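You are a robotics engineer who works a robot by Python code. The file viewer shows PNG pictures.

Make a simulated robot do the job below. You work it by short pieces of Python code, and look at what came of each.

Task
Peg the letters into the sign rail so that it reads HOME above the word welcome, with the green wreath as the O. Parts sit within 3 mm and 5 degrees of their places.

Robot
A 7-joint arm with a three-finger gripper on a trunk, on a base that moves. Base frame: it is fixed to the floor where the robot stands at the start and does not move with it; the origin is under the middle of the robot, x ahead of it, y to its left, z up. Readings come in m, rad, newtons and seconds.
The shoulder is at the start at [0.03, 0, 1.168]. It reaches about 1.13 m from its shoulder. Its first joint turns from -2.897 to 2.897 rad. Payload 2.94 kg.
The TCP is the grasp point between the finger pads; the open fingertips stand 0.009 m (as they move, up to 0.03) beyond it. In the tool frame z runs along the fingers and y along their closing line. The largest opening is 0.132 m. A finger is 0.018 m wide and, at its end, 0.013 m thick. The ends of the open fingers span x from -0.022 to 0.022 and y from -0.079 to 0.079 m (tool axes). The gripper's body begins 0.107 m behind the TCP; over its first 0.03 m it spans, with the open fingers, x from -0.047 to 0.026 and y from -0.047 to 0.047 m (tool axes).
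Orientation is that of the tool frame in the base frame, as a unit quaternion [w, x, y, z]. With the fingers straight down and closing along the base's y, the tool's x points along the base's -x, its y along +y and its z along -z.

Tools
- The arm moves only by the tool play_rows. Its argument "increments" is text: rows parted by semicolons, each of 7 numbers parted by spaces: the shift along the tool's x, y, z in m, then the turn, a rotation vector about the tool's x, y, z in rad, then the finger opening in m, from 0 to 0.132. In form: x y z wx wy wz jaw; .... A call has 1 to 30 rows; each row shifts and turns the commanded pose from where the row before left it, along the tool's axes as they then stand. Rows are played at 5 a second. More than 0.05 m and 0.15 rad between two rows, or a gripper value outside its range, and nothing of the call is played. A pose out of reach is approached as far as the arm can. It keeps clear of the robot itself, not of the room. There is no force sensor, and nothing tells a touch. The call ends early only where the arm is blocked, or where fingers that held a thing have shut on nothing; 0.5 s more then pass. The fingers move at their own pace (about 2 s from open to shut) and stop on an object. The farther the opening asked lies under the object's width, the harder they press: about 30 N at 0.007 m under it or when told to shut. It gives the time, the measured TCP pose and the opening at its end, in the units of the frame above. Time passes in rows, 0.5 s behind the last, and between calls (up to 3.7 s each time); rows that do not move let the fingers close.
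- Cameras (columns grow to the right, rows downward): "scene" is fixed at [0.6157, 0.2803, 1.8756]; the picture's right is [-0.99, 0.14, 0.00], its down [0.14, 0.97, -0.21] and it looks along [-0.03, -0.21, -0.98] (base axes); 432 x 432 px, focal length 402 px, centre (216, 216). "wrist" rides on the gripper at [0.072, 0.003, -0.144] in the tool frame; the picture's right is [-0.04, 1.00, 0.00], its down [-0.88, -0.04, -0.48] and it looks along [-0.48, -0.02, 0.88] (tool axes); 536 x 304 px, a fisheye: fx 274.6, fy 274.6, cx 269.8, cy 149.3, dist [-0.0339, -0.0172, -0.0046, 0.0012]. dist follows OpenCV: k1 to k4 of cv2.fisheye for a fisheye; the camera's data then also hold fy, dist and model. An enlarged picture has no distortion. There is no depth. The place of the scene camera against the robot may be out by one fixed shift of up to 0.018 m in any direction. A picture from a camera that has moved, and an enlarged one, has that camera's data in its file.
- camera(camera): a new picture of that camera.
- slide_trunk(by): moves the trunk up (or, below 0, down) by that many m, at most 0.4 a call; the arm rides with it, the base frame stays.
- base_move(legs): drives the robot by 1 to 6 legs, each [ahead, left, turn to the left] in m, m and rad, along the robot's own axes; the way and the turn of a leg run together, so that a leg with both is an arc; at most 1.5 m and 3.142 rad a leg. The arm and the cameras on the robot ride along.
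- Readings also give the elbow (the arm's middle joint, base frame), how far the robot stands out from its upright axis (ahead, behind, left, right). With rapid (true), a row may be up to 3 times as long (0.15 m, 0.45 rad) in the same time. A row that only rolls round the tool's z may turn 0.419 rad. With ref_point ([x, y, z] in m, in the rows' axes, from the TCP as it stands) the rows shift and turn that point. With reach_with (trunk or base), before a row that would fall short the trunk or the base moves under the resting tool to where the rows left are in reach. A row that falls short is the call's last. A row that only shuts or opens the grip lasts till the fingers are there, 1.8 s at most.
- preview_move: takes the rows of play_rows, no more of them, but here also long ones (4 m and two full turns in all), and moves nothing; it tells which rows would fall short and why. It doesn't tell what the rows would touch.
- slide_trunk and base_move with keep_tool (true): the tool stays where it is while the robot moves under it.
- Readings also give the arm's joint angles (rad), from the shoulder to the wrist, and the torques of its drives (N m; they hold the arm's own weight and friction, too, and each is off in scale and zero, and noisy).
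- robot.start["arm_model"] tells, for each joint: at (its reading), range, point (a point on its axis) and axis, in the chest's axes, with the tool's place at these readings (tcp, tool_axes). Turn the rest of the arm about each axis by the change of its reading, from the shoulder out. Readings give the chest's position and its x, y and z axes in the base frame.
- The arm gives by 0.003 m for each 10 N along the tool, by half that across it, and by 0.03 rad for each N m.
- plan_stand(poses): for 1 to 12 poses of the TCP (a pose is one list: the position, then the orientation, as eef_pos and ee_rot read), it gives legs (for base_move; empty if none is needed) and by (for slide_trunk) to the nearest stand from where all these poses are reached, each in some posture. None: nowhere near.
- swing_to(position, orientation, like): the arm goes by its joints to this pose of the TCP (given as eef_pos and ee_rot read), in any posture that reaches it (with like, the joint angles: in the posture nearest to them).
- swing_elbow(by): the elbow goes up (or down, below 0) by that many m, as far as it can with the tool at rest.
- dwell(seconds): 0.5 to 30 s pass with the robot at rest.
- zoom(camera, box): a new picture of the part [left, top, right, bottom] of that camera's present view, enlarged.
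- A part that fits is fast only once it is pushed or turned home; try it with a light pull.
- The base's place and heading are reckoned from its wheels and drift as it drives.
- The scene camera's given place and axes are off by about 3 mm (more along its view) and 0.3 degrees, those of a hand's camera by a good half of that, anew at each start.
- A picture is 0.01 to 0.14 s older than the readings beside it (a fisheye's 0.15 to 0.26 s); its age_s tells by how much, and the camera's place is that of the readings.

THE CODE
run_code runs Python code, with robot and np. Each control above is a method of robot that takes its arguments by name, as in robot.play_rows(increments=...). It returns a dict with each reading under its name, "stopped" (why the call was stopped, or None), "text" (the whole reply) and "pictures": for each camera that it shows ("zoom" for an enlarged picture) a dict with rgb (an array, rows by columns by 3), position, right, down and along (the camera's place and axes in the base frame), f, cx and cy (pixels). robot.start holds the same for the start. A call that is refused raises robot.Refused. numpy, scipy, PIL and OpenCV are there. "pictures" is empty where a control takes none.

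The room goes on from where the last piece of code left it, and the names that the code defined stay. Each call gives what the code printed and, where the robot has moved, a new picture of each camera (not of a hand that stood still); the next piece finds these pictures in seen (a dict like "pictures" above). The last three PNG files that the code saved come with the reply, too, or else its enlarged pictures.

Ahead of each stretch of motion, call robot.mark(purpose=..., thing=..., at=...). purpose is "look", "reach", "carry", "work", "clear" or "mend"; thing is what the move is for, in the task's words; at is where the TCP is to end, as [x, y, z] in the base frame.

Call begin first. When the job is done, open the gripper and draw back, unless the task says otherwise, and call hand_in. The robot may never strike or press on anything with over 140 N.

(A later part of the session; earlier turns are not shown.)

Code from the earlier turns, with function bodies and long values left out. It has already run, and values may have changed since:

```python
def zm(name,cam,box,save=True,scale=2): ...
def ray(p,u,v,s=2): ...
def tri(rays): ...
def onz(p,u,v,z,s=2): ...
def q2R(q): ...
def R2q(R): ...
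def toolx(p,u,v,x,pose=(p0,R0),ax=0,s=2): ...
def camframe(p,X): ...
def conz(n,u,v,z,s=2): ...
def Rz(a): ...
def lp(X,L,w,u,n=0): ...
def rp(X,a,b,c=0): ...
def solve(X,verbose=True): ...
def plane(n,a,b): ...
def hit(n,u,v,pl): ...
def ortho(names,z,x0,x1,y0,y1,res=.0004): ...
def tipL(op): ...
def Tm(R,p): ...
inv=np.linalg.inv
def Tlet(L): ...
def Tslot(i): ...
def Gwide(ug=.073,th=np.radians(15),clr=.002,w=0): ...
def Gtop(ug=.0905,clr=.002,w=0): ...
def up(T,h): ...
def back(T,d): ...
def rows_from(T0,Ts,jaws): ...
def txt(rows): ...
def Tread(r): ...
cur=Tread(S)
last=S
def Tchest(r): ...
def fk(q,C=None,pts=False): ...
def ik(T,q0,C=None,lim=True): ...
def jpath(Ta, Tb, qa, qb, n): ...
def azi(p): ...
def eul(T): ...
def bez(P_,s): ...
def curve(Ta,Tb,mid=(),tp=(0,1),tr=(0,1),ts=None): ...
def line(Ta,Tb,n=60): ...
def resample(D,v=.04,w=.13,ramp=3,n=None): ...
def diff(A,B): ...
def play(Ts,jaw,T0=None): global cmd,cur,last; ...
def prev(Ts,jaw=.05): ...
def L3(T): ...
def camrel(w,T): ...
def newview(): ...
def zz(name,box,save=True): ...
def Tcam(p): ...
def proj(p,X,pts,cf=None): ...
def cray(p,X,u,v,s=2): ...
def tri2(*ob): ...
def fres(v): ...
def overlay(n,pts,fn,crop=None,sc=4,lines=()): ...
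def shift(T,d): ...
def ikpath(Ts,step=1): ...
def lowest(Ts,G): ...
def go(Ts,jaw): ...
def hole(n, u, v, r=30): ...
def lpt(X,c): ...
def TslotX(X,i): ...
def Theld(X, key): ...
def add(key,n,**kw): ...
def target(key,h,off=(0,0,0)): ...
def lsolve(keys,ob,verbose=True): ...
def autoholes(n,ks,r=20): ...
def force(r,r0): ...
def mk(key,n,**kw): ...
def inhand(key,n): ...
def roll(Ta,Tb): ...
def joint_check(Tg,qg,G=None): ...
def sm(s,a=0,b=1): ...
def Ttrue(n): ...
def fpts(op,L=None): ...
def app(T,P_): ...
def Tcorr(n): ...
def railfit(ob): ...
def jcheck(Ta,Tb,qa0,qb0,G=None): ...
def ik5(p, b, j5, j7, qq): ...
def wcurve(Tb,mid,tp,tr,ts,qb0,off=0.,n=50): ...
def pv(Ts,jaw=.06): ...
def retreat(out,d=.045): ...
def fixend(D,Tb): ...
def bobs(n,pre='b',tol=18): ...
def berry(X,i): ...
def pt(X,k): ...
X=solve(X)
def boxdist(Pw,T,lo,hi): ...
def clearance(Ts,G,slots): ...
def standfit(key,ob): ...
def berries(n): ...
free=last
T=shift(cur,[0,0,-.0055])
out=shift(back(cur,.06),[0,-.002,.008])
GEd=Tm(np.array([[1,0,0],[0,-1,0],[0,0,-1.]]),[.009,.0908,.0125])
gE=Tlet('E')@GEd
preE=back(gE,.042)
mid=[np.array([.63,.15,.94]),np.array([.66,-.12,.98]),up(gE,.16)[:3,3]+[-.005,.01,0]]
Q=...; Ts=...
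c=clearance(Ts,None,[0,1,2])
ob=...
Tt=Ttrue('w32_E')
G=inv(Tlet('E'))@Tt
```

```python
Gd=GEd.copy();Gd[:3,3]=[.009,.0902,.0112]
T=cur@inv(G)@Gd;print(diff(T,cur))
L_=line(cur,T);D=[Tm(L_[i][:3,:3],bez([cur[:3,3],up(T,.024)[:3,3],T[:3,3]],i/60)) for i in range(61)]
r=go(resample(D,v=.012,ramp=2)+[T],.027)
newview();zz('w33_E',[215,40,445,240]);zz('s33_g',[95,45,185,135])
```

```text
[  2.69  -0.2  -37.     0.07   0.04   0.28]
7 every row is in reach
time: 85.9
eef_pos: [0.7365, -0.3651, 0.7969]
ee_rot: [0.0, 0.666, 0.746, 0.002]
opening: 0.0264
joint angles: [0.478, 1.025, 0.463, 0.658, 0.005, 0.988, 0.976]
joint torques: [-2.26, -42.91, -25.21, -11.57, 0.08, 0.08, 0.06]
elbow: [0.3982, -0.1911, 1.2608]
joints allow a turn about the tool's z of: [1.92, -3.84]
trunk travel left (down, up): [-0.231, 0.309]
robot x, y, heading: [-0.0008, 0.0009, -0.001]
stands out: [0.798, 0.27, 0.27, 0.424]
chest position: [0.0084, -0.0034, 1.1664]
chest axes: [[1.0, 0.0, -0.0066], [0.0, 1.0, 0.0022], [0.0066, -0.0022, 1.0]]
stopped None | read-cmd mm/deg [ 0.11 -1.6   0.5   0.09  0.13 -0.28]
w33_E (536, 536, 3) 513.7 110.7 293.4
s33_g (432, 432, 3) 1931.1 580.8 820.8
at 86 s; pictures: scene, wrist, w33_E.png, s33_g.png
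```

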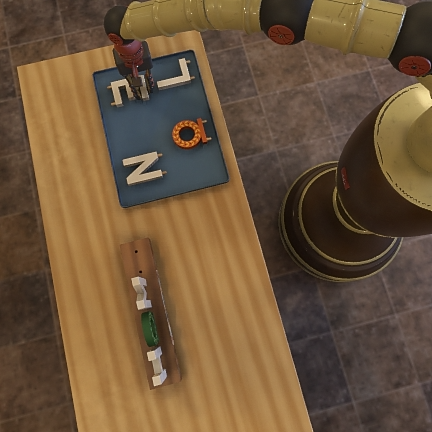

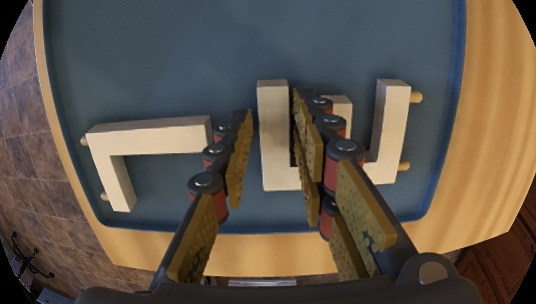

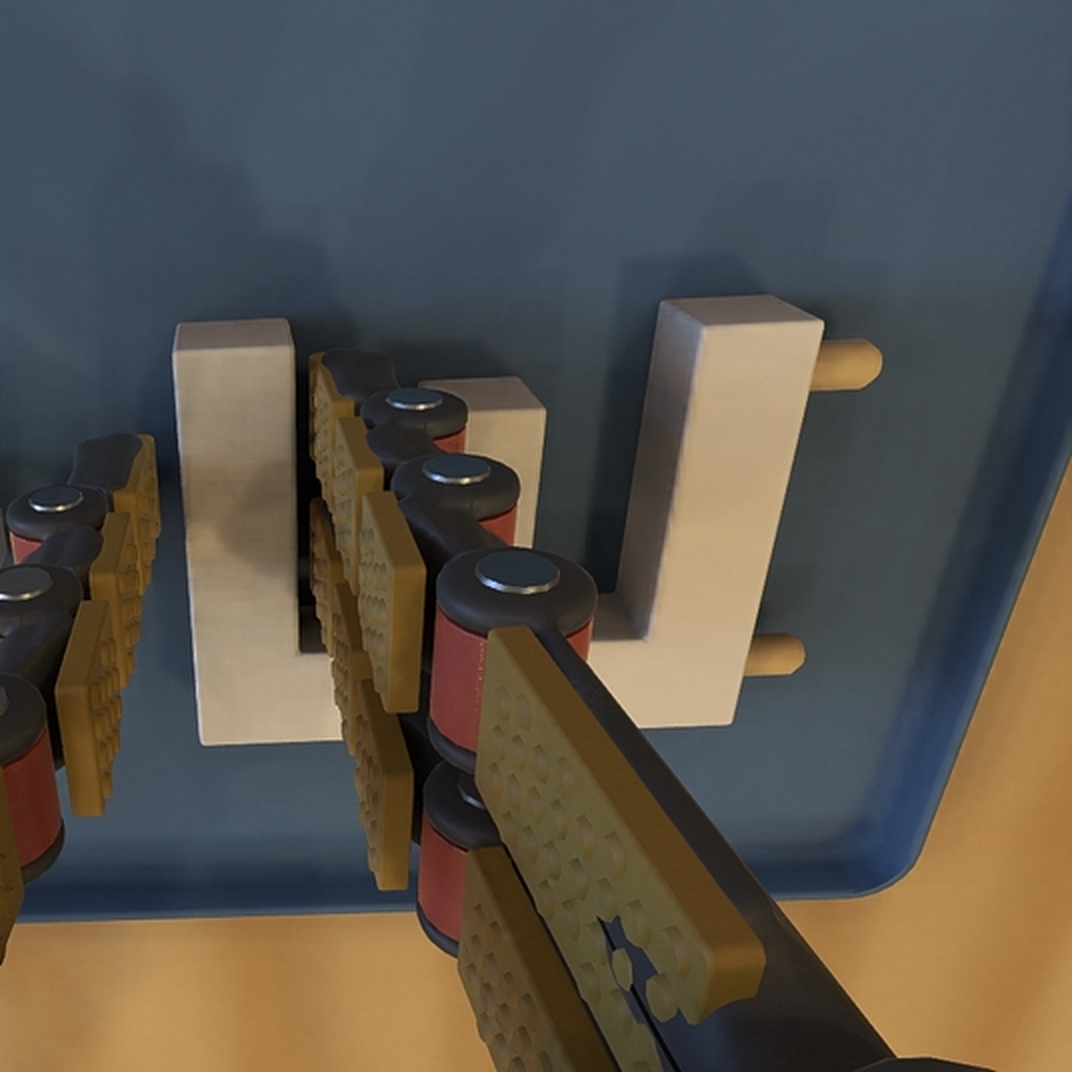

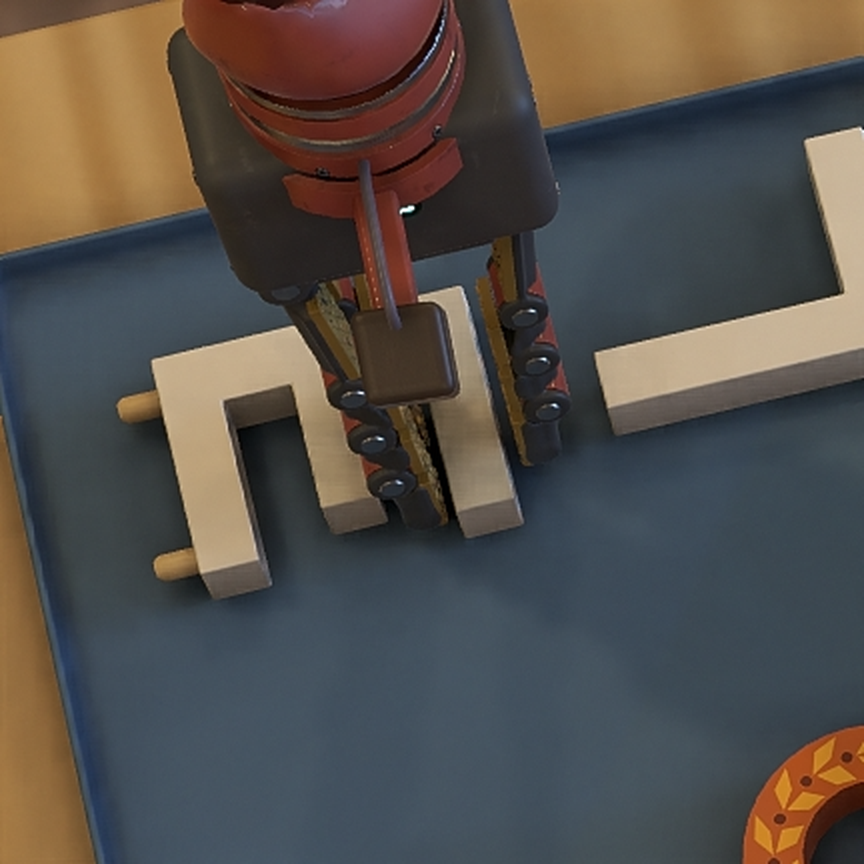

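```python
X['v33']=X['v32'].copy()
lsolve(['v33'],[('E_tr','w33_E',171,351),('E_br','w33_E',824,319),('E_bl','w33_E',732,724),('E_tl','w33_E',201,746)])
G=inv(Tlet('E'))@Ttrue('w33_E');print(G,app(G,fpts(.0264))[:2])
assert .009<G[2,3]<.0148
r=play([cur],.0122)
newview();zz('w34_E',[215,40,445,240]);zz('s34_g',[95,45,185,135],False);zz('s34_r1',[100,230,190,320])
print(autoholes('s34_r1',['h7','h8'],16))
```

```text
v33 [-0.0011  0.001   0.0007  0.0014  0.0005 -0.0014] +- [0.0001 0.0002 0.0003 0.003  0.0031 0.0016]
rms 0.39085939349259646
[[ 1.     -0.0049  0.0016  0.0109]
 [-0.0049 -1.     -0.004   0.091 ]
 [ 0.0016  0.004  -1.      0.0145]
 [ 0.      0.      0.      1.    ]] [[ 0.02    0.1048 -0.012 ]
 [ 0.002   0.1048 -0.012 ]]
time: 87.4
eef_pos: [0.7363, -0.3648, 0.7969]
ee_rot: [0.0, 0.666, 0.746, 0.002]
opening: 0.0192
joint angles: [0.478, 1.026, 0.461, 0.658, 0.005, 0.99, 0.976]
joint torques: [-2.13, -41.84, -25.03, -11.51, 0.03, 0.17, 0.02]
elbow: [0.4002, -0.1891, 1.2626]
joints allow a turn about the tool's z of: [1.92, -3.84]
trunk travel left (down, up): [-0.231, 0.309]
robot x, y, heading: [-0.0008, 0.0009, -0.001]
stands out: [0.798, 0.27, 0.27, 0.424]
chest position: [0.0081, -0.0032, 1.1665]
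chest axes: [[1.0, 0.0, -0.0063], [0.0, 1.0, 0.0021], [0.0063, -0.0021, 1.0]]
stopped None | read-cmd mm/deg [-0.2  0.3  0.   0.   0.   0. ]
w34_E (536, 536, 3) 513.7 110.7 293.4
s34_g (432, 432, 3) 1931.1 580.8 820.8
s34_r1 (432, 432, 3) 1931.1 556.8 -67.2
h7 s34_r1 [0.0227 0.0169]
h8 s34_r1 [-0.0435 -0.1452]
[('h7', 's34_r1', np.float64(389.4142298537912), np.float64(401.882777966678)), ('h8', 's34_r1', np.float64(347.00236925236925), np.float64(207.37741312741312))]
at 87 s; pictures: scene, wrist, w34_E.png, s34_r1.png
```

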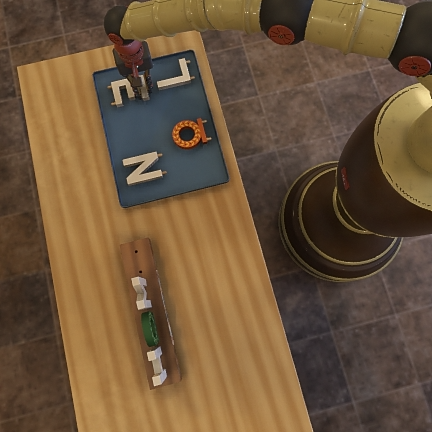

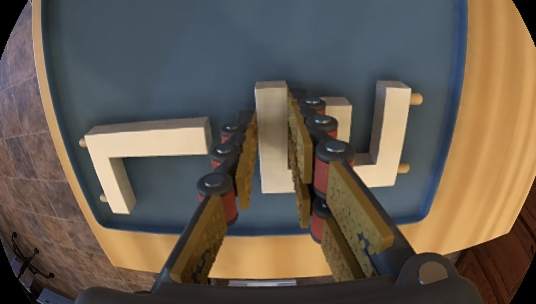

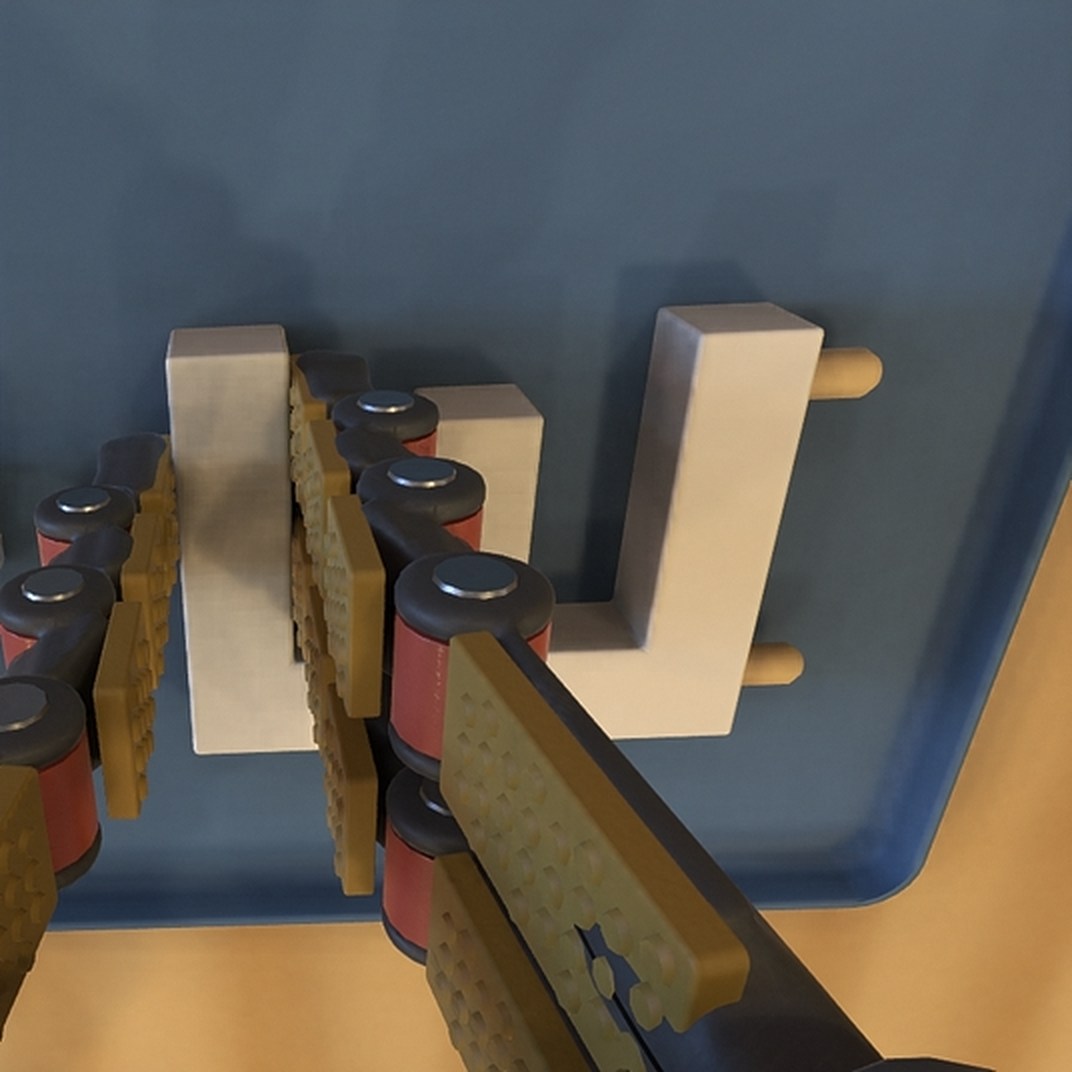

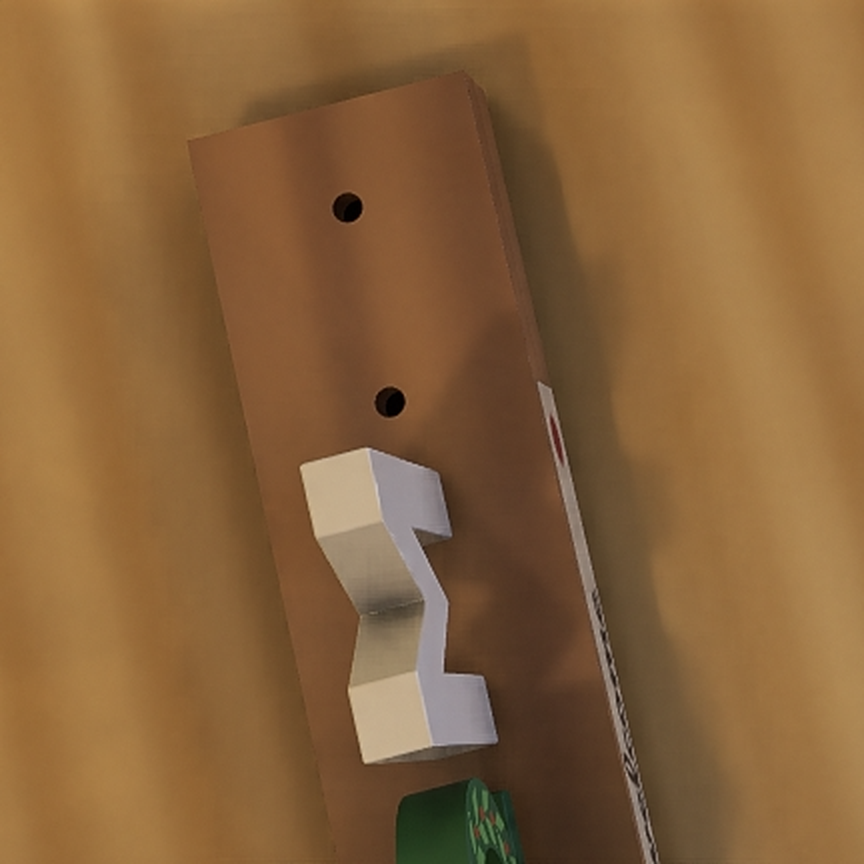

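```python
X['v34']=X['v33'].copy();Ee=dict(tr=(165,359),br=(825,329),bl=(731,735),tl=(195,755))
lsolve(['v34'],[('E_'+k,'w34_E',*uv) for k,uv in Ee.items()])
GE=inv(Tlet('E'))@Tcorr('w34_E');print(GE)
hov=TslotX(X,3)@Tm(np.eye(3),[.006,.032,.006])@GE
mid=[up(cur,.10)[:3,3],shift(cur,[-.02,0,.2])[:3,3],np.array([.68,-.05,1.01]),shift(hov,[-.04,-.04,.09])[:3,3]]
for off in(-.2,.2,0):
    D,Q=wcurve(hov,mid,(.14,.92),(.12,.95),(.08,.3,.7,.95),np.array([-.24,.45,1.3,.95,.14,-1.2,-1.6]),off);D=fixend(D,hov)
    Ts=resample(D,v=.047,w=.147,ramp=3);Ts.append(Ts[-1]);print(off,len(Ts),pv(Ts[:30],.012))
print(Q[::5]);print(np.c_[[T[:3,3] for T in Ts],clearance(Ts,GE,[0,1,2])])
```

```text
v34 [ 0.      0.0015 -0.0013 -0.0003  0.0022  0.0014] +- [0.0001 0.0002 0.0003 0.0029 0.0032 0.0016]
rms 0.32258246793331896
[[ 1.     -0.0026  0.0032  0.0118]
 [-0.0026 -1.     -0.0012  0.0908]
 [ 0.0032  0.0012 -1.      0.0147]
 [ 0.      0.      0.      1.    ]]
-0.2 30 every row is in reach
0.2 30 every row is in reach
0 30 every row is in reach
[[ 0.478   1.026   0.461   0.658   0.005   0.99    0.976 ]
 [ 0.476   0.9368  0.4671  0.7042  0.0049  1.0269  0.9761]
 [ 0.4594  0.8035  0.5086  0.7929  0.0022  1.0036  0.911 ]
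 [ 0.4191  0.5574  0.6358  0.986   0.      0.7849  0.6709]
 [ 0.351   0.2841  0.7918  1.2167  0.      0.4358  0.3038]
 [ 0.2555  0.0599  0.9498  1.4185  0.      0.013  -0.1355]
 [ 0.1416 -0.0543  1.1047  1.5251  0.     -0.4334 -0.5936]
 [ 0.0261 -0.0323  1.2435  1.4938  0.     -0.8342 -1.0169]
 [-0.0862  0.0938  1.3303  1.3556  0.0402 -1.113  -1.3658]
 [-0.1768  0.2519  1.345   1.2009  0.1023 -1.2292 -1.5805]
 [-0.2158  0.4034  1.3167  1.0754  0.1142 -1.2304 -1.6113]]
[[ 0.7362 -0.3648  0.8082  0.4689  0.3776 -0.0055]
 [ 0.7354 -0.3638  0.8309  0.4696  0.3845  0.0171]
 [ 0.7327 -0.3578  0.8642  0.4676  0.3924  0.0505]
 [ 0.7281 -0.3404  0.8988  0.4526  0.3838  0.0838]
 [ 0.725  -0.324   0.917   0.4378  0.3611  0.1002]
 [ 0.7225 -0.3079  0.93    0.4252  0.3397  0.1114]
 [ 0.7205 -0.2917  0.9403  0.4061  0.3193  0.1198]
 [ 0.7187 -0.2754  0.9488  0.3832  0.3     0.1267]
 [ 0.7172 -0.2589  0.956   0.3619  0.2818  0.1325]
 [ 0.7159 -0.2422  0.9623  0.3424  0.2649  0.1377]
 [ 0.7148 -0.2253  0.9678  0.3244  0.2493  0.1424]
 [ 0.714  -0.208   0.9725  0.3081  0.2348  0.1468]
 [ 0.7135 -0.1906  0.9765  0.2936  0.2214  0.1457]
 [ 0.7132 -0.1729  0.9801  0.279   0.2091  0.1416]
 [ 0.7131 -0.1548  0.9831  0.2598  0.1976  0.1366]
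 [ 0.7133 -0.1365  0.9856  0.2376  0.1867  0.1309]
 [ 0.7138 -0.1179  0.9877  0.2163  0.1762  0.1248]
 [ 0.7146 -0.0989  0.9892  0.1964  0.1647  0.1185]
 [ 0.7158 -0.0794  0.9901  0.1778  0.1528  0.1123]
 [ 0.7174 -0.0595  0.9905  0.1603  0.1406  0.1064]
 [ 0.7195 -0.039   0.9902  0.1436  0.1282  0.1011]
 [ 0.7222 -0.0178  0.9891  0.1273  0.1153  0.0964]
 [ 0.7257  0.0044  0.987   0.1109  0.102   0.0922]
 [ 0.7305  0.0283  0.9832  0.0939  0.0883  0.0883]
 [ 0.737   0.0543  0.9769  0.0749  0.0748  0.0839]
 [ 0.7478  0.0859  0.9643  0.0505  0.0608  0.0751]
 [ 0.7604  0.1112  0.9457  0.0292  0.0427  0.0588]
 [ 0.7694  0.124   0.9293  0.0173  0.0263  0.0425]
 [ 0.7738  0.1288  0.92    0.0128  0.017   0.0332]
 [ 0.7738  0.1288  0.92    0.0128  0.017   0.0332]]
at 87 s; pictures: scene, wrist
```

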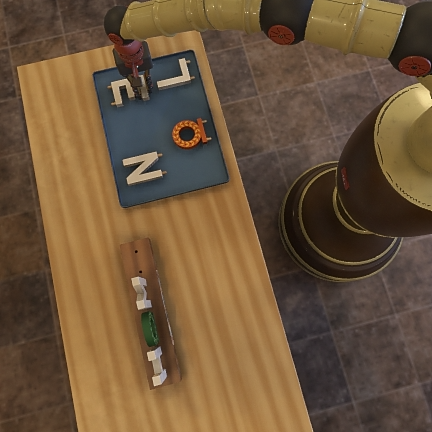

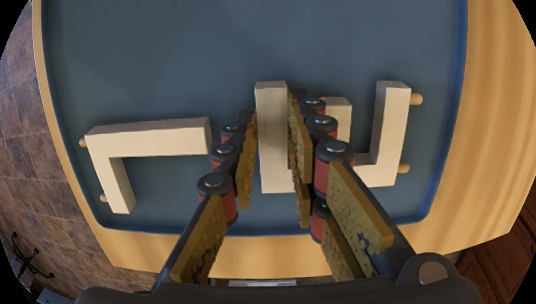

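```python
robot.mark(purpose='carry',thing='letter E',at=L3(TslotX(X,3)@GE))
r=go(Ts,.0122)
newview();zz('w35_E',[215,40,445,240]);zz('w35_p',[355,55,485,215]);zz('s35_g',[100,225,180,305])
```

```text
30 every row is in reach
time: 94.4
eef_pos: [0.7709, 0.1314, 0.9185]
ee_rot: [0.528, -0.526, 0.473, -0.469]
opening: 0.0192
joint angles: [-0.208, 0.414, 1.297, 1.098, 0.101, -1.241, -1.599]
joint torques: [-1.63, -30.66, -21.33, -7.97, -0.01, -2.4, 0.02]
elbow: [0.3289, 0.0641, 1.3014]
joints allow a turn about the tool's z of: [4.538, -1.396]
trunk travel left (down, up): [-0.231, 0.309]
robot x, y, heading: [-0.0008, 0.0009, -0.001]
stands out: [0.802, 0.27, 0.277, 0.27]
chest position: [0.006, 0.0021, 1.1661]
chest axes: [[1.0, 0.0, -0.0051], [0.0, 1.0, -0.0018], [0.0051, 0.0018, 1.0]]
stopped None | read-cmd mm/deg [-2.9   2.61 -1.47  0.2   0.05  0.25]
w35_E (536, 536, 3) 513.7 110.7 293.4
w35_p (536, 536, 3) 647.4 -203.2 321.0
s35_g (432, 432, 3) 2172.5 626.4 -48.6
at 94 s; pictures: scene, wrist, w35_E.png, w35_p.png, s35_g.png
```

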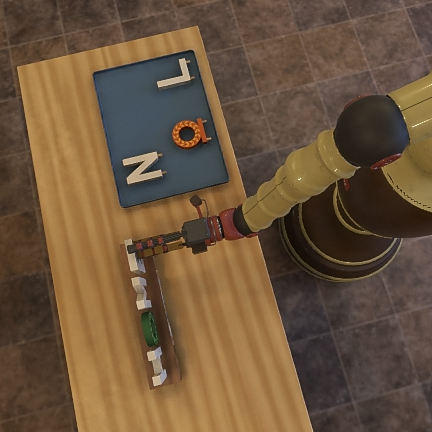

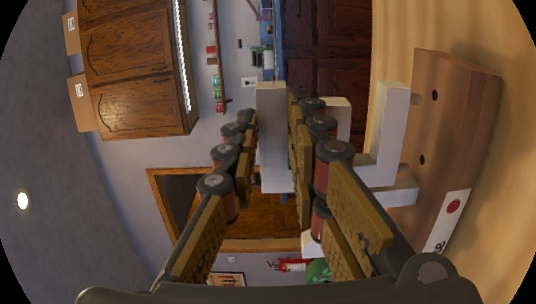

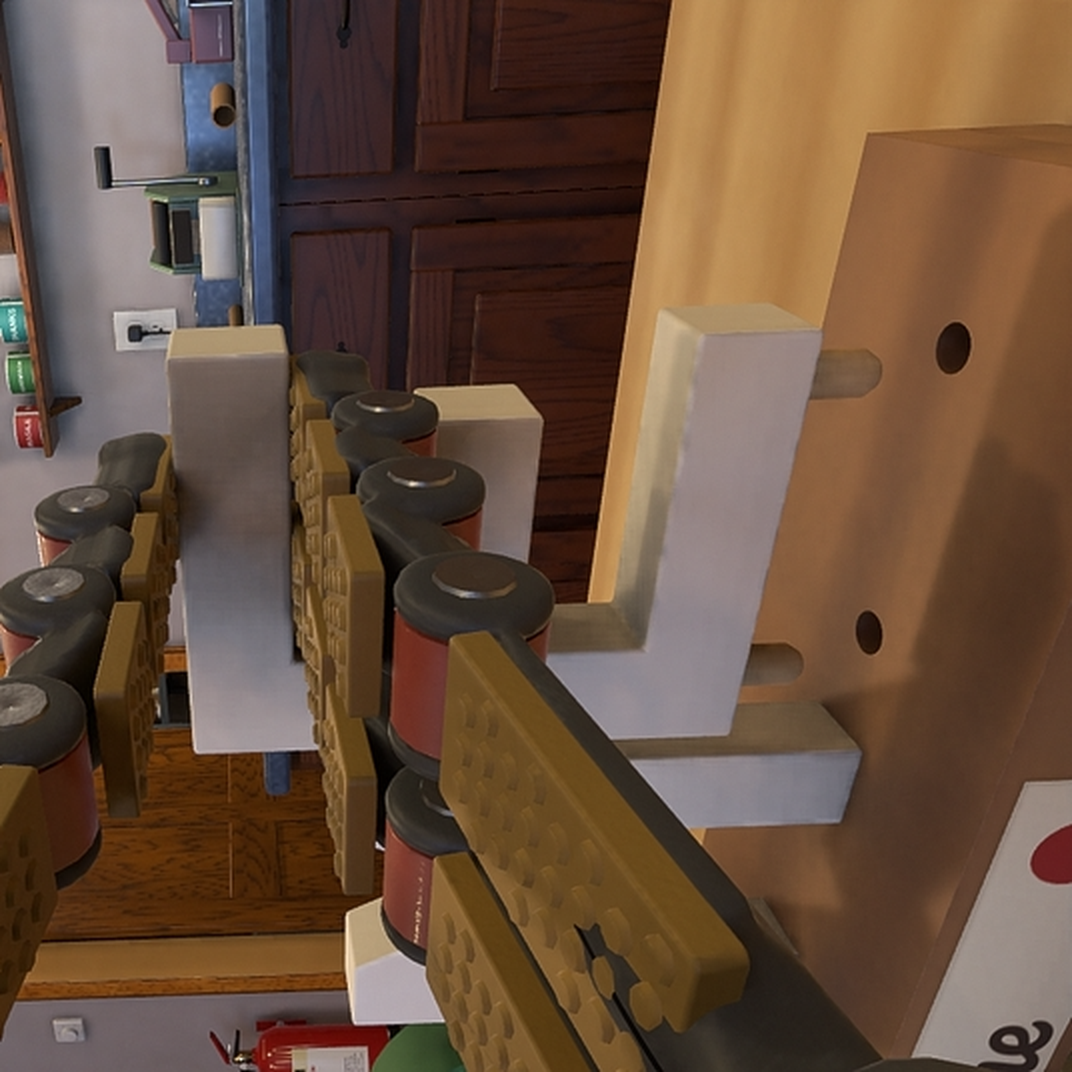

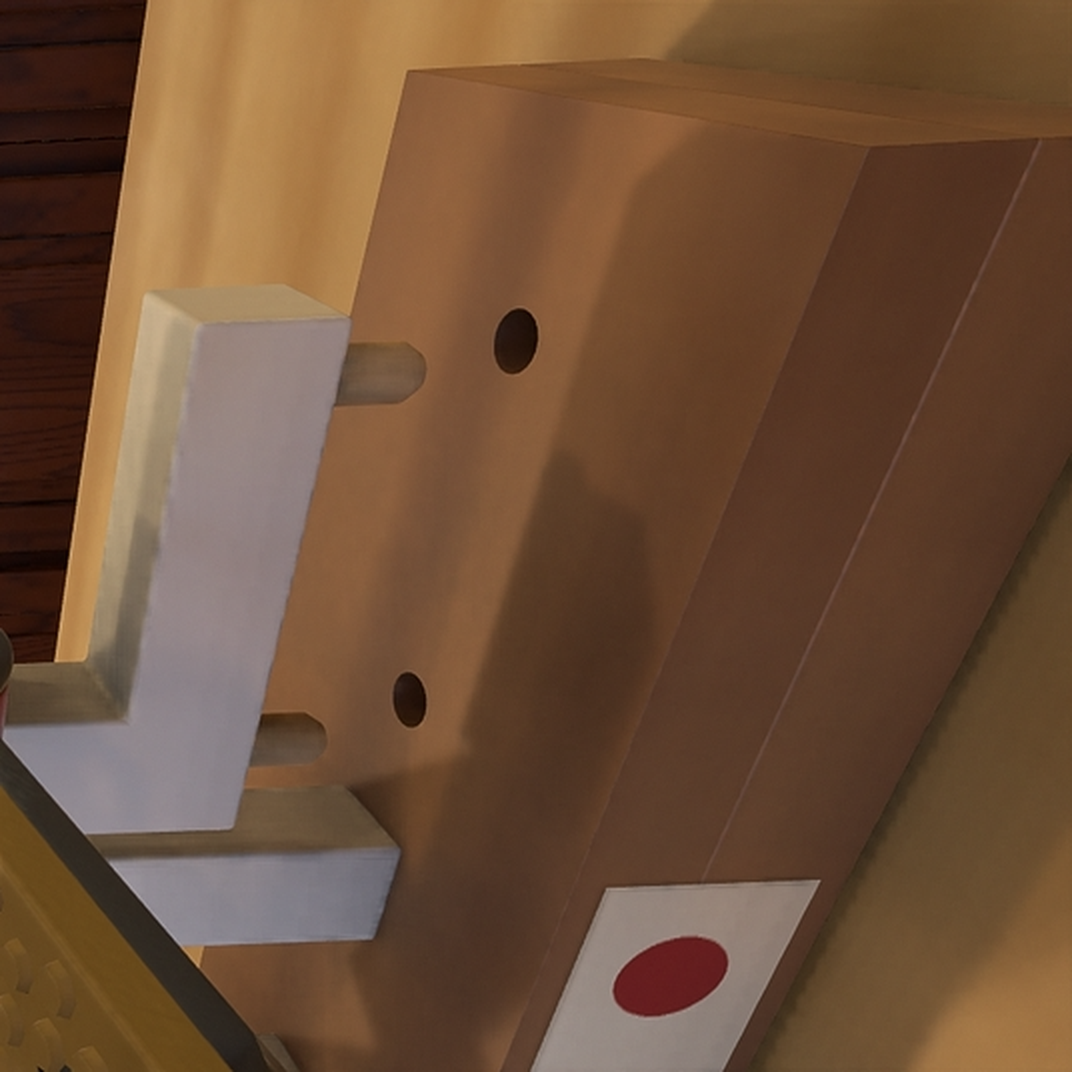

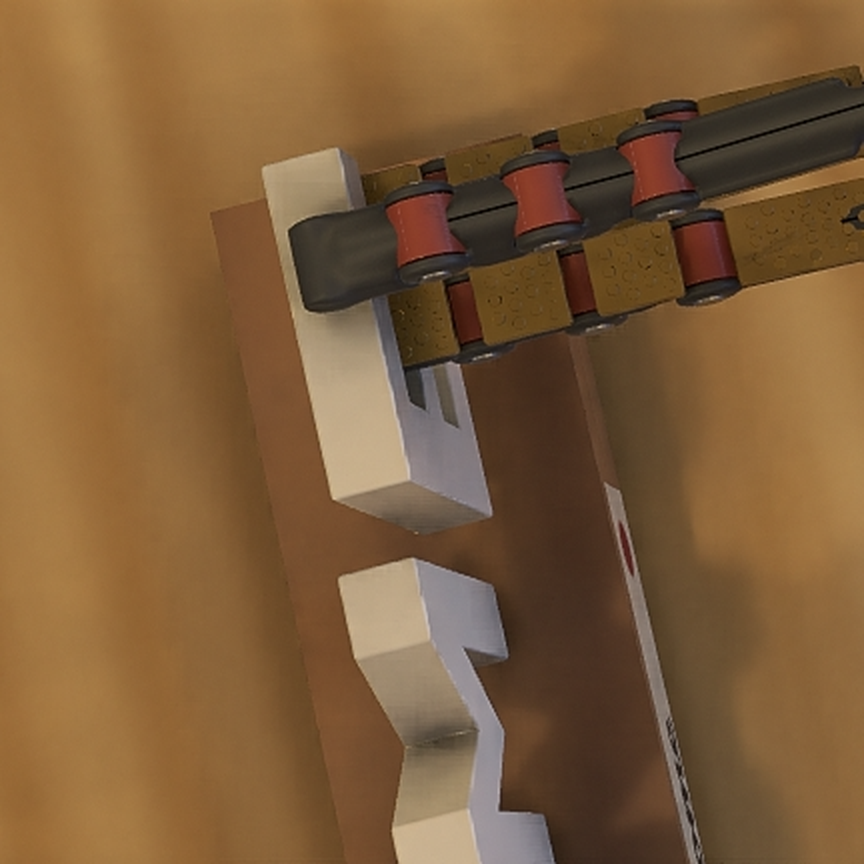

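```python
X['v35']=np.zeros(6);X['qE35']=np.array([0,.03,.006,0,0,0.])
Ep=dict(br=(351,317),bl=(234,828),pr=(403.5,373),pl=(309,738.5))
ob=[('h8','w35_p',516.5,341),('h7','w35_p',409.5,699.5),('r_br','w35_p',407,70),('r_fr','w35_p',870,147)]+mk('qMs','w35_p',br=(401,849))+mk('qMs','w35_E',tl=(353,1024))
ob+=mk('qE35','w35_p',**Ep)+mk('qE35','w35_E',**Ee)+mk('qE35','s35_g',tr=(339,146),tr_=(261,167),tl=(411,479),tl_=(332,500),bl=(492,517))
lsolve(['v35','qE35'],ob)
assert np.abs(X['qE35'][3:]).max()<.03 and .022<X['qE35'][1]<.04
T=target('qE35',.0195);print(diff(T,cur))
r=go(resample(line(cur,T),v=.007,ramp=1)+[T],.0122);free=last
newview();zz('w36_E',[215,40,445,240]);zz('w36_p',[355,55,485,215]);zz('s36_g',[100,225,180,305])
```

```text
v35 [ 0.001   0.004   0.0016 -0.0004  0.0007  0.0053] +- [0.0002 0.0002 0.0002 0.0015 0.002  0.0017]
qE35 [-0.0004  0.0321  0.0086 -0.0011  0.0021 -0.0059] +- [0.0001 0.0002 0.0002 0.0021 0.0024 0.0016]
rms 1.7637240364925793
('r_fr', 'w35_p', 870, 147) [-2.0563  3.0456]
('qMs:br', 'w35_p', 401, 849) [ 4.3483 -0.3532]
('qE35:br', 'w35_p', 351, 317) [ 6.4004 -0.2175]
('qE35:pr', 'w35_p', 403.5, 373) [-1.439  -2.2412]
('qE35:pl', 'w35_p', 309, 738.5) [-2.7242 -0.7656]
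('qE35:br', 'w35_E', 825, 329) [ 2.3583 -0.3573]
[  8.4    1.23 -12.54  -0.33  -0.1   -0.12]
5 every row is in reach
time: 95.5
eef_pos: [0.7792, 0.132, 0.9052]
ee_rot: [-0.525, 0.53, -0.47, 0.472]
opening: 0.0192
joint angles: [-0.206, 0.463, 1.281, 1.059, 0.101, -1.234, -1.607]
joint torques: [-1.12, -31.32, -20.82, -7.07, -0.11, -2.23, 0.1]
elbow: [0.3352, 0.0628, 1.2882]
joints allow a turn about the tool's z of: [4.538, -1.396]
trunk travel left (down, up): [-0.231, 0.309]
robot x, y, heading: [-0.0008, 0.0009, -0.001]
stands out: [0.811, 0.27, 0.277, 0.27]
chest position: [0.0064, 0.0023, 1.1661]
chest axes: [[1.0, 0.0, -0.0054], [0.0, 1.0, -0.0019], [0.0054, 0.0019, 1.0]]
stopped None | read-cmd mm/deg [-0.1  -0.63 -0.76 -0.42  0.12  0.18]
w36_E (536, 536, 3) 513.7 110.7 293.4
w36_p (536, 536, 3) 647.4 -203.2 321.0
s36_g (432, 432, 3) 2172.5 626.4 -48.6
at 96 s; pictures: scene, wrist, w36_E.png, w36_p.png, s36_g.png
```

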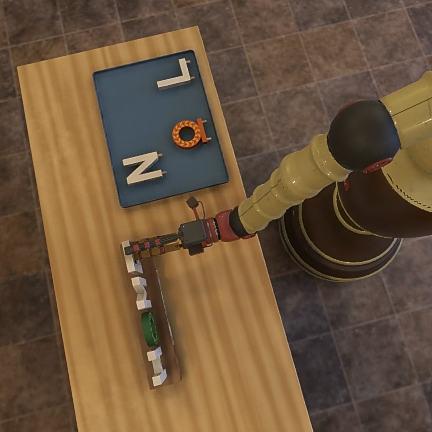

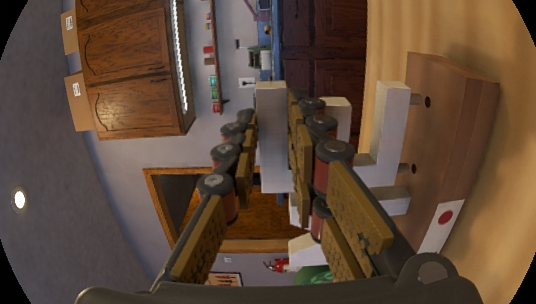

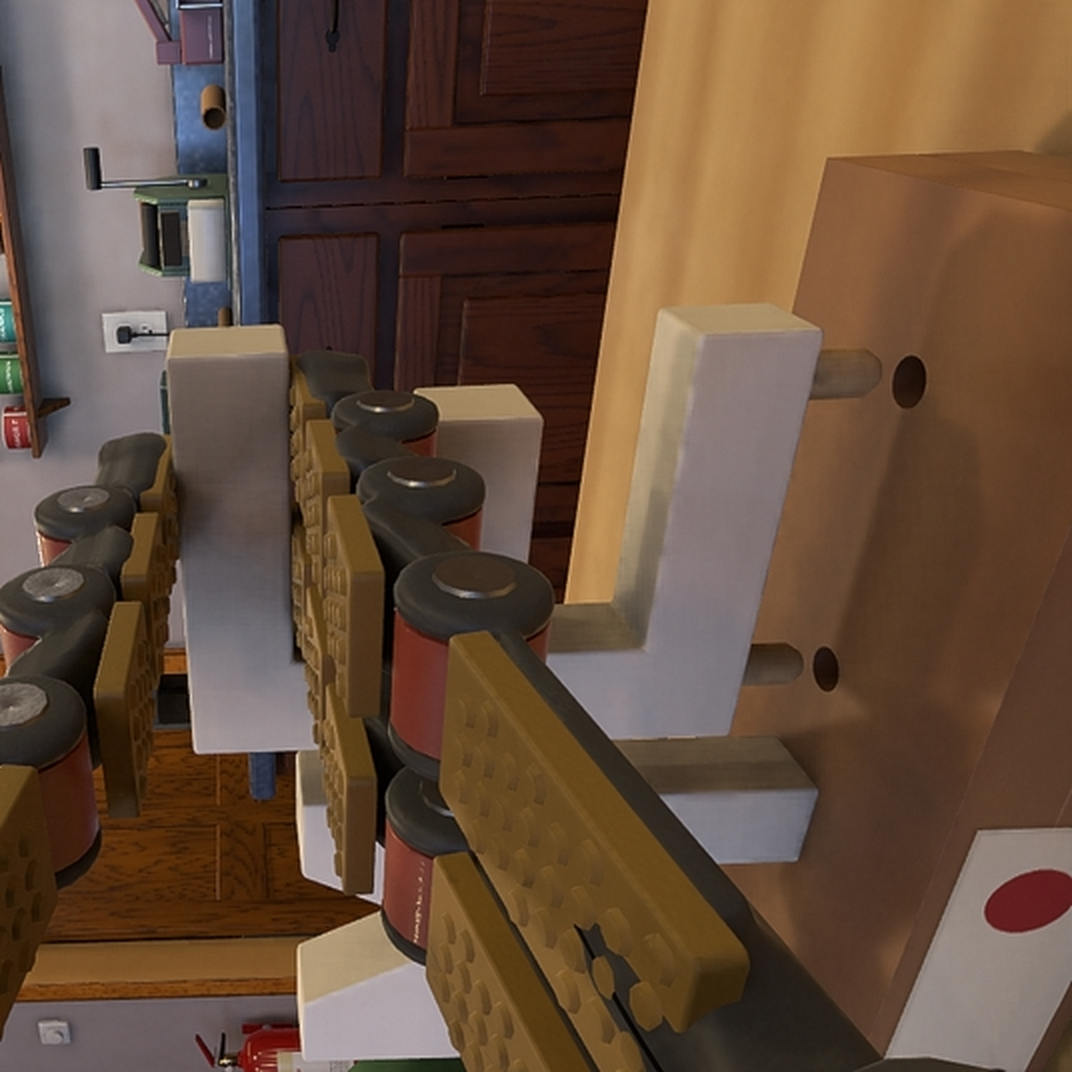

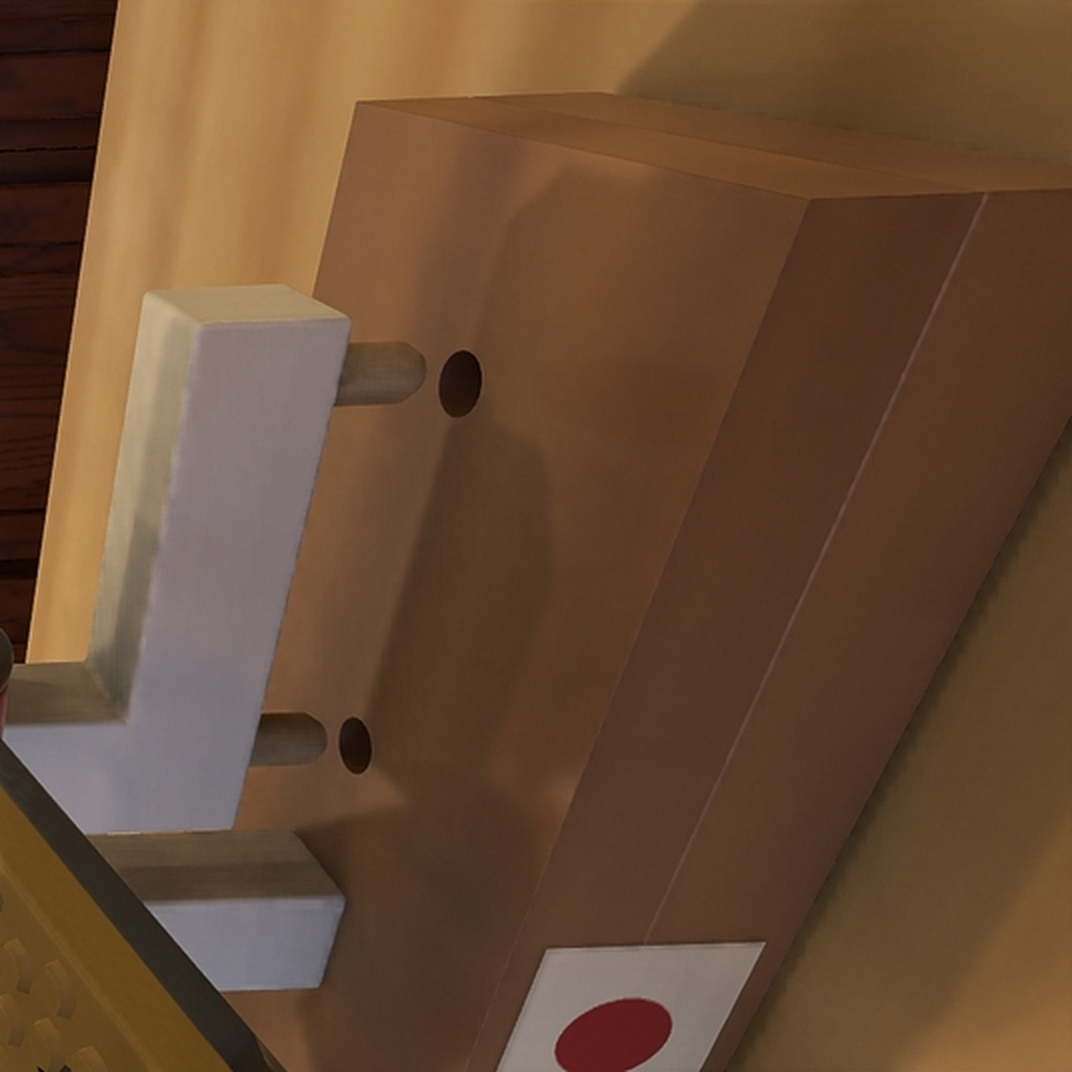

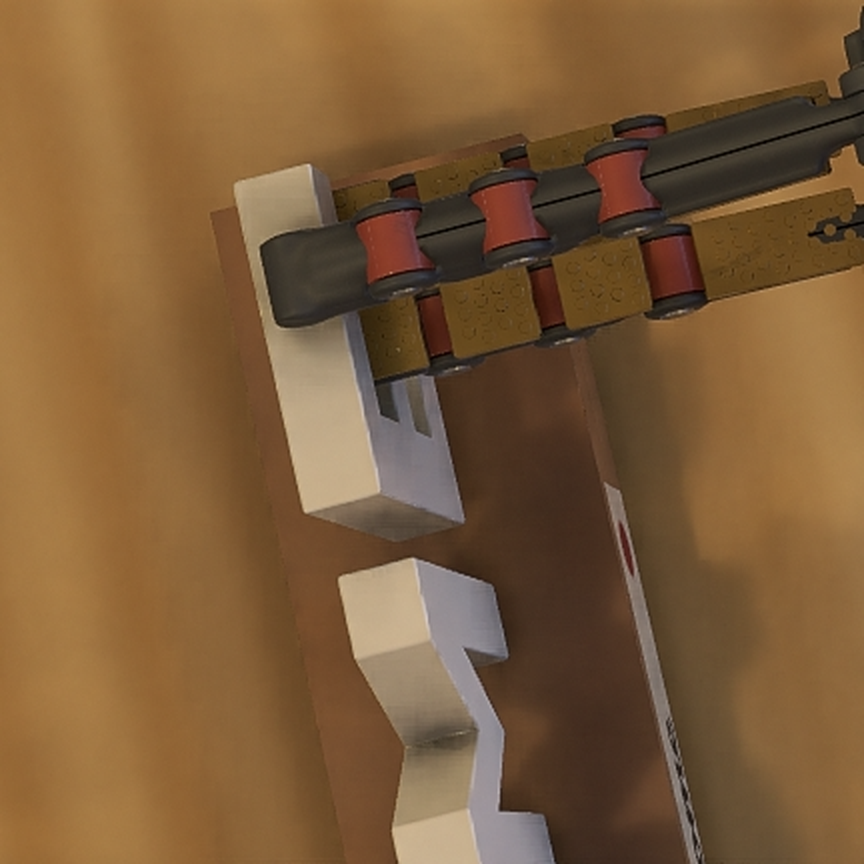

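```python
X['v36']=X['v35'].copy();X['qE36']=np.array([0,.02,0,0,0,0.])
Ep2={k:v for k,v in Ep.items() if k!='br'}
ob=[('h8','w36_p',460.5,383.5),('h7','w36_p',355.5,745),('r_br','w36_p',357,101),('r_fr','w36_p',810,198)]+mk('qMs','w36_E',tl=(303,1061))
ob+=mk('qE36','w36_p',**Ep2)+mk('qE36','w36_E',**Ee)+mk('qE36','s36_g',tr=(310,162),tr_=(232,183),tl=(381,491),tl_=(303,512),bl=(465,523))
lsolve(['v36','qE36'],ob)
```

```text
v36 [-0.0006  0.0026  0.0011 -0.0013 -0.002   0.0028] +- [0.0002 0.0001 0.0002 0.0015 0.0019 0.0016]
qE36 [ 0.002   0.0205  0.0005 -0.0082  0.0001  0.008 ] +- [0.0001 0.0002 0.0003 0.0023 0.0025 0.0016]
rms 0.9439522020819024
at 96 s; pictures: none, as the robot has not moved
```

```python
T=target('qE36',.0172);print(diff(T,cur))
r=play(line(cur,T,2)[1:]+[T],.0122);free=last
newview();zz('w37_E',[215,40,445,240],False);zz('w37_p',[355,55,485,215]);zz('s37_g',[100,225,180,305])
```

```text
[-0.47  1.12 -3.6   0.51 -0.41 -0.01]
time: 96.2
eef_pos: [0.7787, 0.1327, 0.9032]
ee_rot: [0.528, -0.526, 0.471, -0.473]
opening: 0.0192
joint angles: [-0.209, 0.478, 1.283, 1.045, 0.103, -1.248, -1.604]
joint torques: [-1.82, -31.65, -21.26, -7.86, -0.09, -2.37, 0.01]
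elbow: [0.3388, 0.0661, 1.2827]
joints allow a turn about the tool's z of: [4.538, -1.396]
trunk travel left (down, up): [-0.231, 0.309]
robot x, y, heading: [-0.0008, 0.0009, -0.001]
stands out: [0.811, 0.27, 0.277, 0.27]
chest position: [0.0064, 0.0022, 1.1661]
chest axes: [[1.0, 0.0, -0.0054], [0.0, 1.0, -0.0019], [0.0054, 0.0019, 1.0]]
stopped None | read-cmd mm/deg [-0.03 -0.42  1.6  -0.09  0.04 -0.17]
w37_E (536, 536, 3) 513.7 110.7 293.4
w37_p (536, 536, 3) 647.4 -203.2 321.0
s37_g (432, 432, 3) 2172.5 626.4 -48.6
at 96 s; pictures: scene, wrist, w37_p.png, s37_g.png
```

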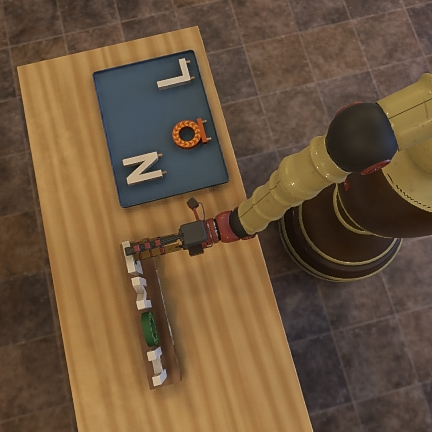

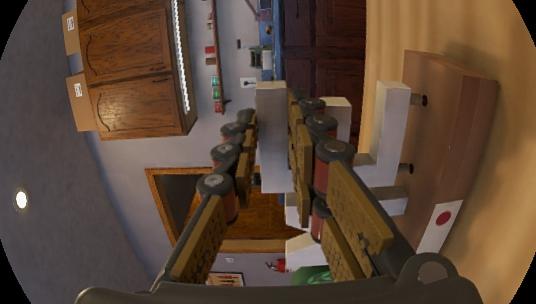

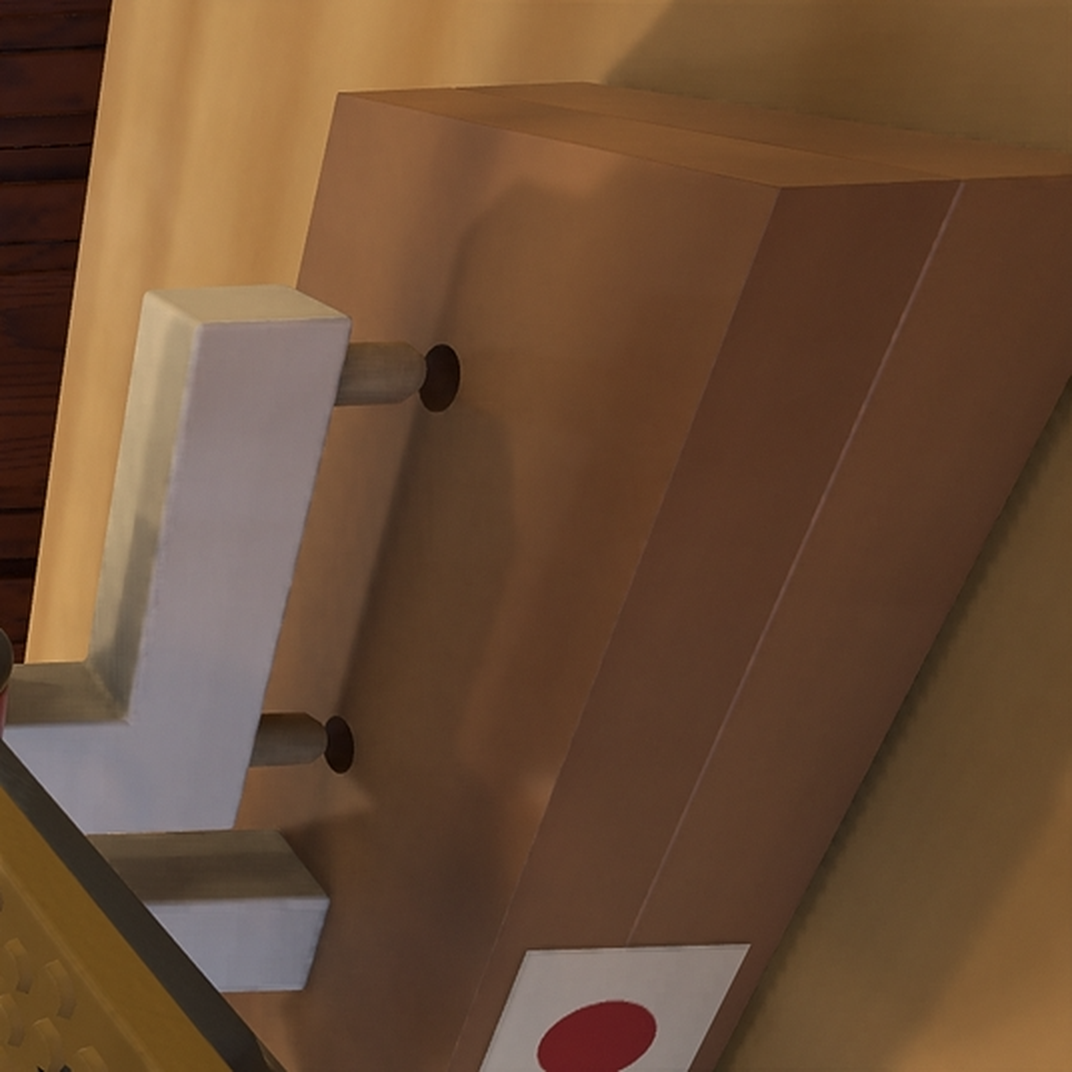

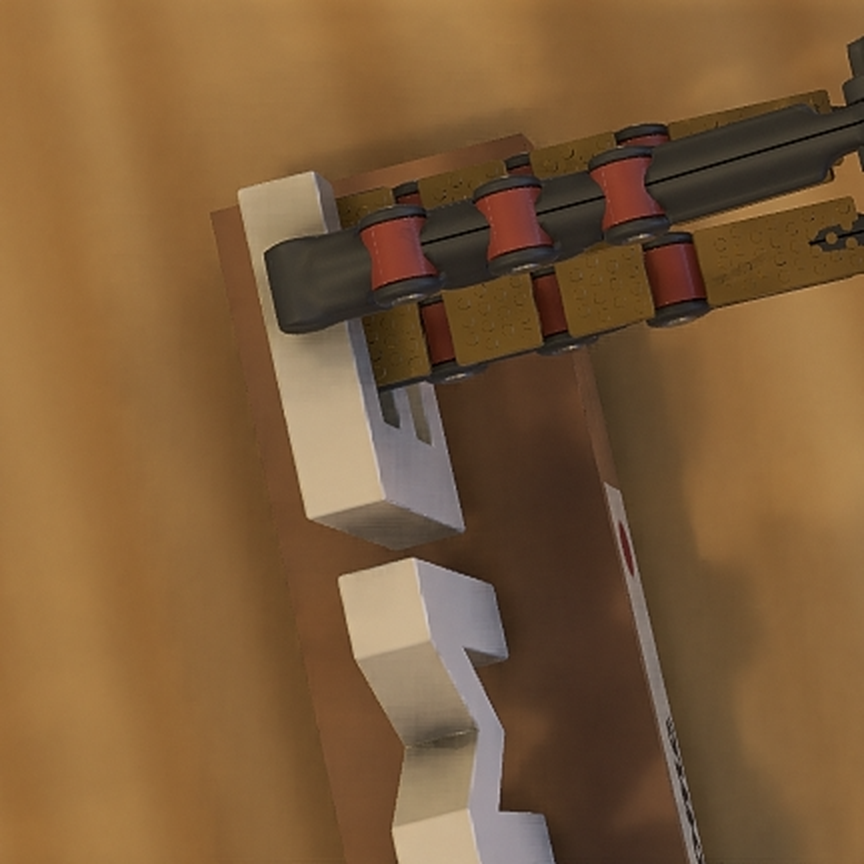

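```python
X['v37']=X['v36'].copy();X['qE37']=np.array([0,.017,0,0,0,0.])
ob=[('h8','w37_p',439,378),('h7','w37_p',338.5,744.5),('r_br','w37_p',337,92),('r_fr','w37_p',780,187)]
ob+=mk('qE37','w37_p',**Ep2)+mk('qE37','w37_E',**Ee)+mk('qE37','s37_g',tr=(315,170),tr_=(237,190),tl=(385,498),tl_=(307,518),bl=(465,531))
lsolve(['v37','qE37'],ob)
assert np.abs(X['qE37'][[0,2]]).max()<.0012
Ta=target('qE37',.0155);Tb=target('qE37',-.003)
robot.mark(purpose='work',thing='letter E',at=L3(Tb))
r=play([Ta]+resample(line(Ta,Tb),v=.003,ramp=1)+[Tb],.0122);print('force on the hand',force(last,free))
newview();zz('w38_E',[215,40,445,240]);zz('w38_p',[355,55,485,215]);zz('s38_g',[100,225,180,305])
```

```text
v37 [-0.0003  0.0029  0.0024 -0.0022 -0.0003  0.0009] +- [0.0002 0.0001 0.0002 0.0015 0.002  0.0015]
qE37 [ 0.0006  0.0166 -0.001   0.0035 -0.0012  0.0049] +- [0.0001 0.0002 0.0003 0.0022 0.0025 0.0016]
rms 0.9268345711032103
time: 98.3
eef_pos: [0.7775, 0.1328, 0.887]
ee_rot: [0.53, -0.523, 0.471, -0.473]
opening: 0.0192
joint angles: [-0.209, 0.525, 1.281, 1.016, 0.103, -1.265, -1.599]
joint torques: [-2.16, -28.88, -19.12, -6.28, -0.01, -1.1, 0.17]
elbow: [0.3435, 0.0666, 1.2707]
joints allow a turn about the tool's z of: [4.538, -1.396]
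trunk travel left (down, up): [-0.231, 0.309]
robot x, y, heading: [-0.0008, 0.0009, -0.001]
stands out: [0.81, 0.27, 0.277, 0.27]
chest position: [0.0044, 0.0011, 1.1663]
chest axes: [[1.0, 0.0, -0.0045], [0.0, 1.0, -0.0017], [0.0045, 0.0017, 1.0]]
stopped None | read-cmd mm/deg [-0.58  0.08  3.37  0.05 -0.5  -0.12]
force on the hand [-1.5 -0.2  4.6]
w38_E (536, 536, 3) 513.7 110.7 293.4
w38_p (536, 536, 3) 647.4 -203.2 321.0
s38_g (432, 432, 3) 2172.5 626.4 -48.6
at 98 s; pictures: scene, wrist, w38_E.png, w38_p.png, s38_g.png
```

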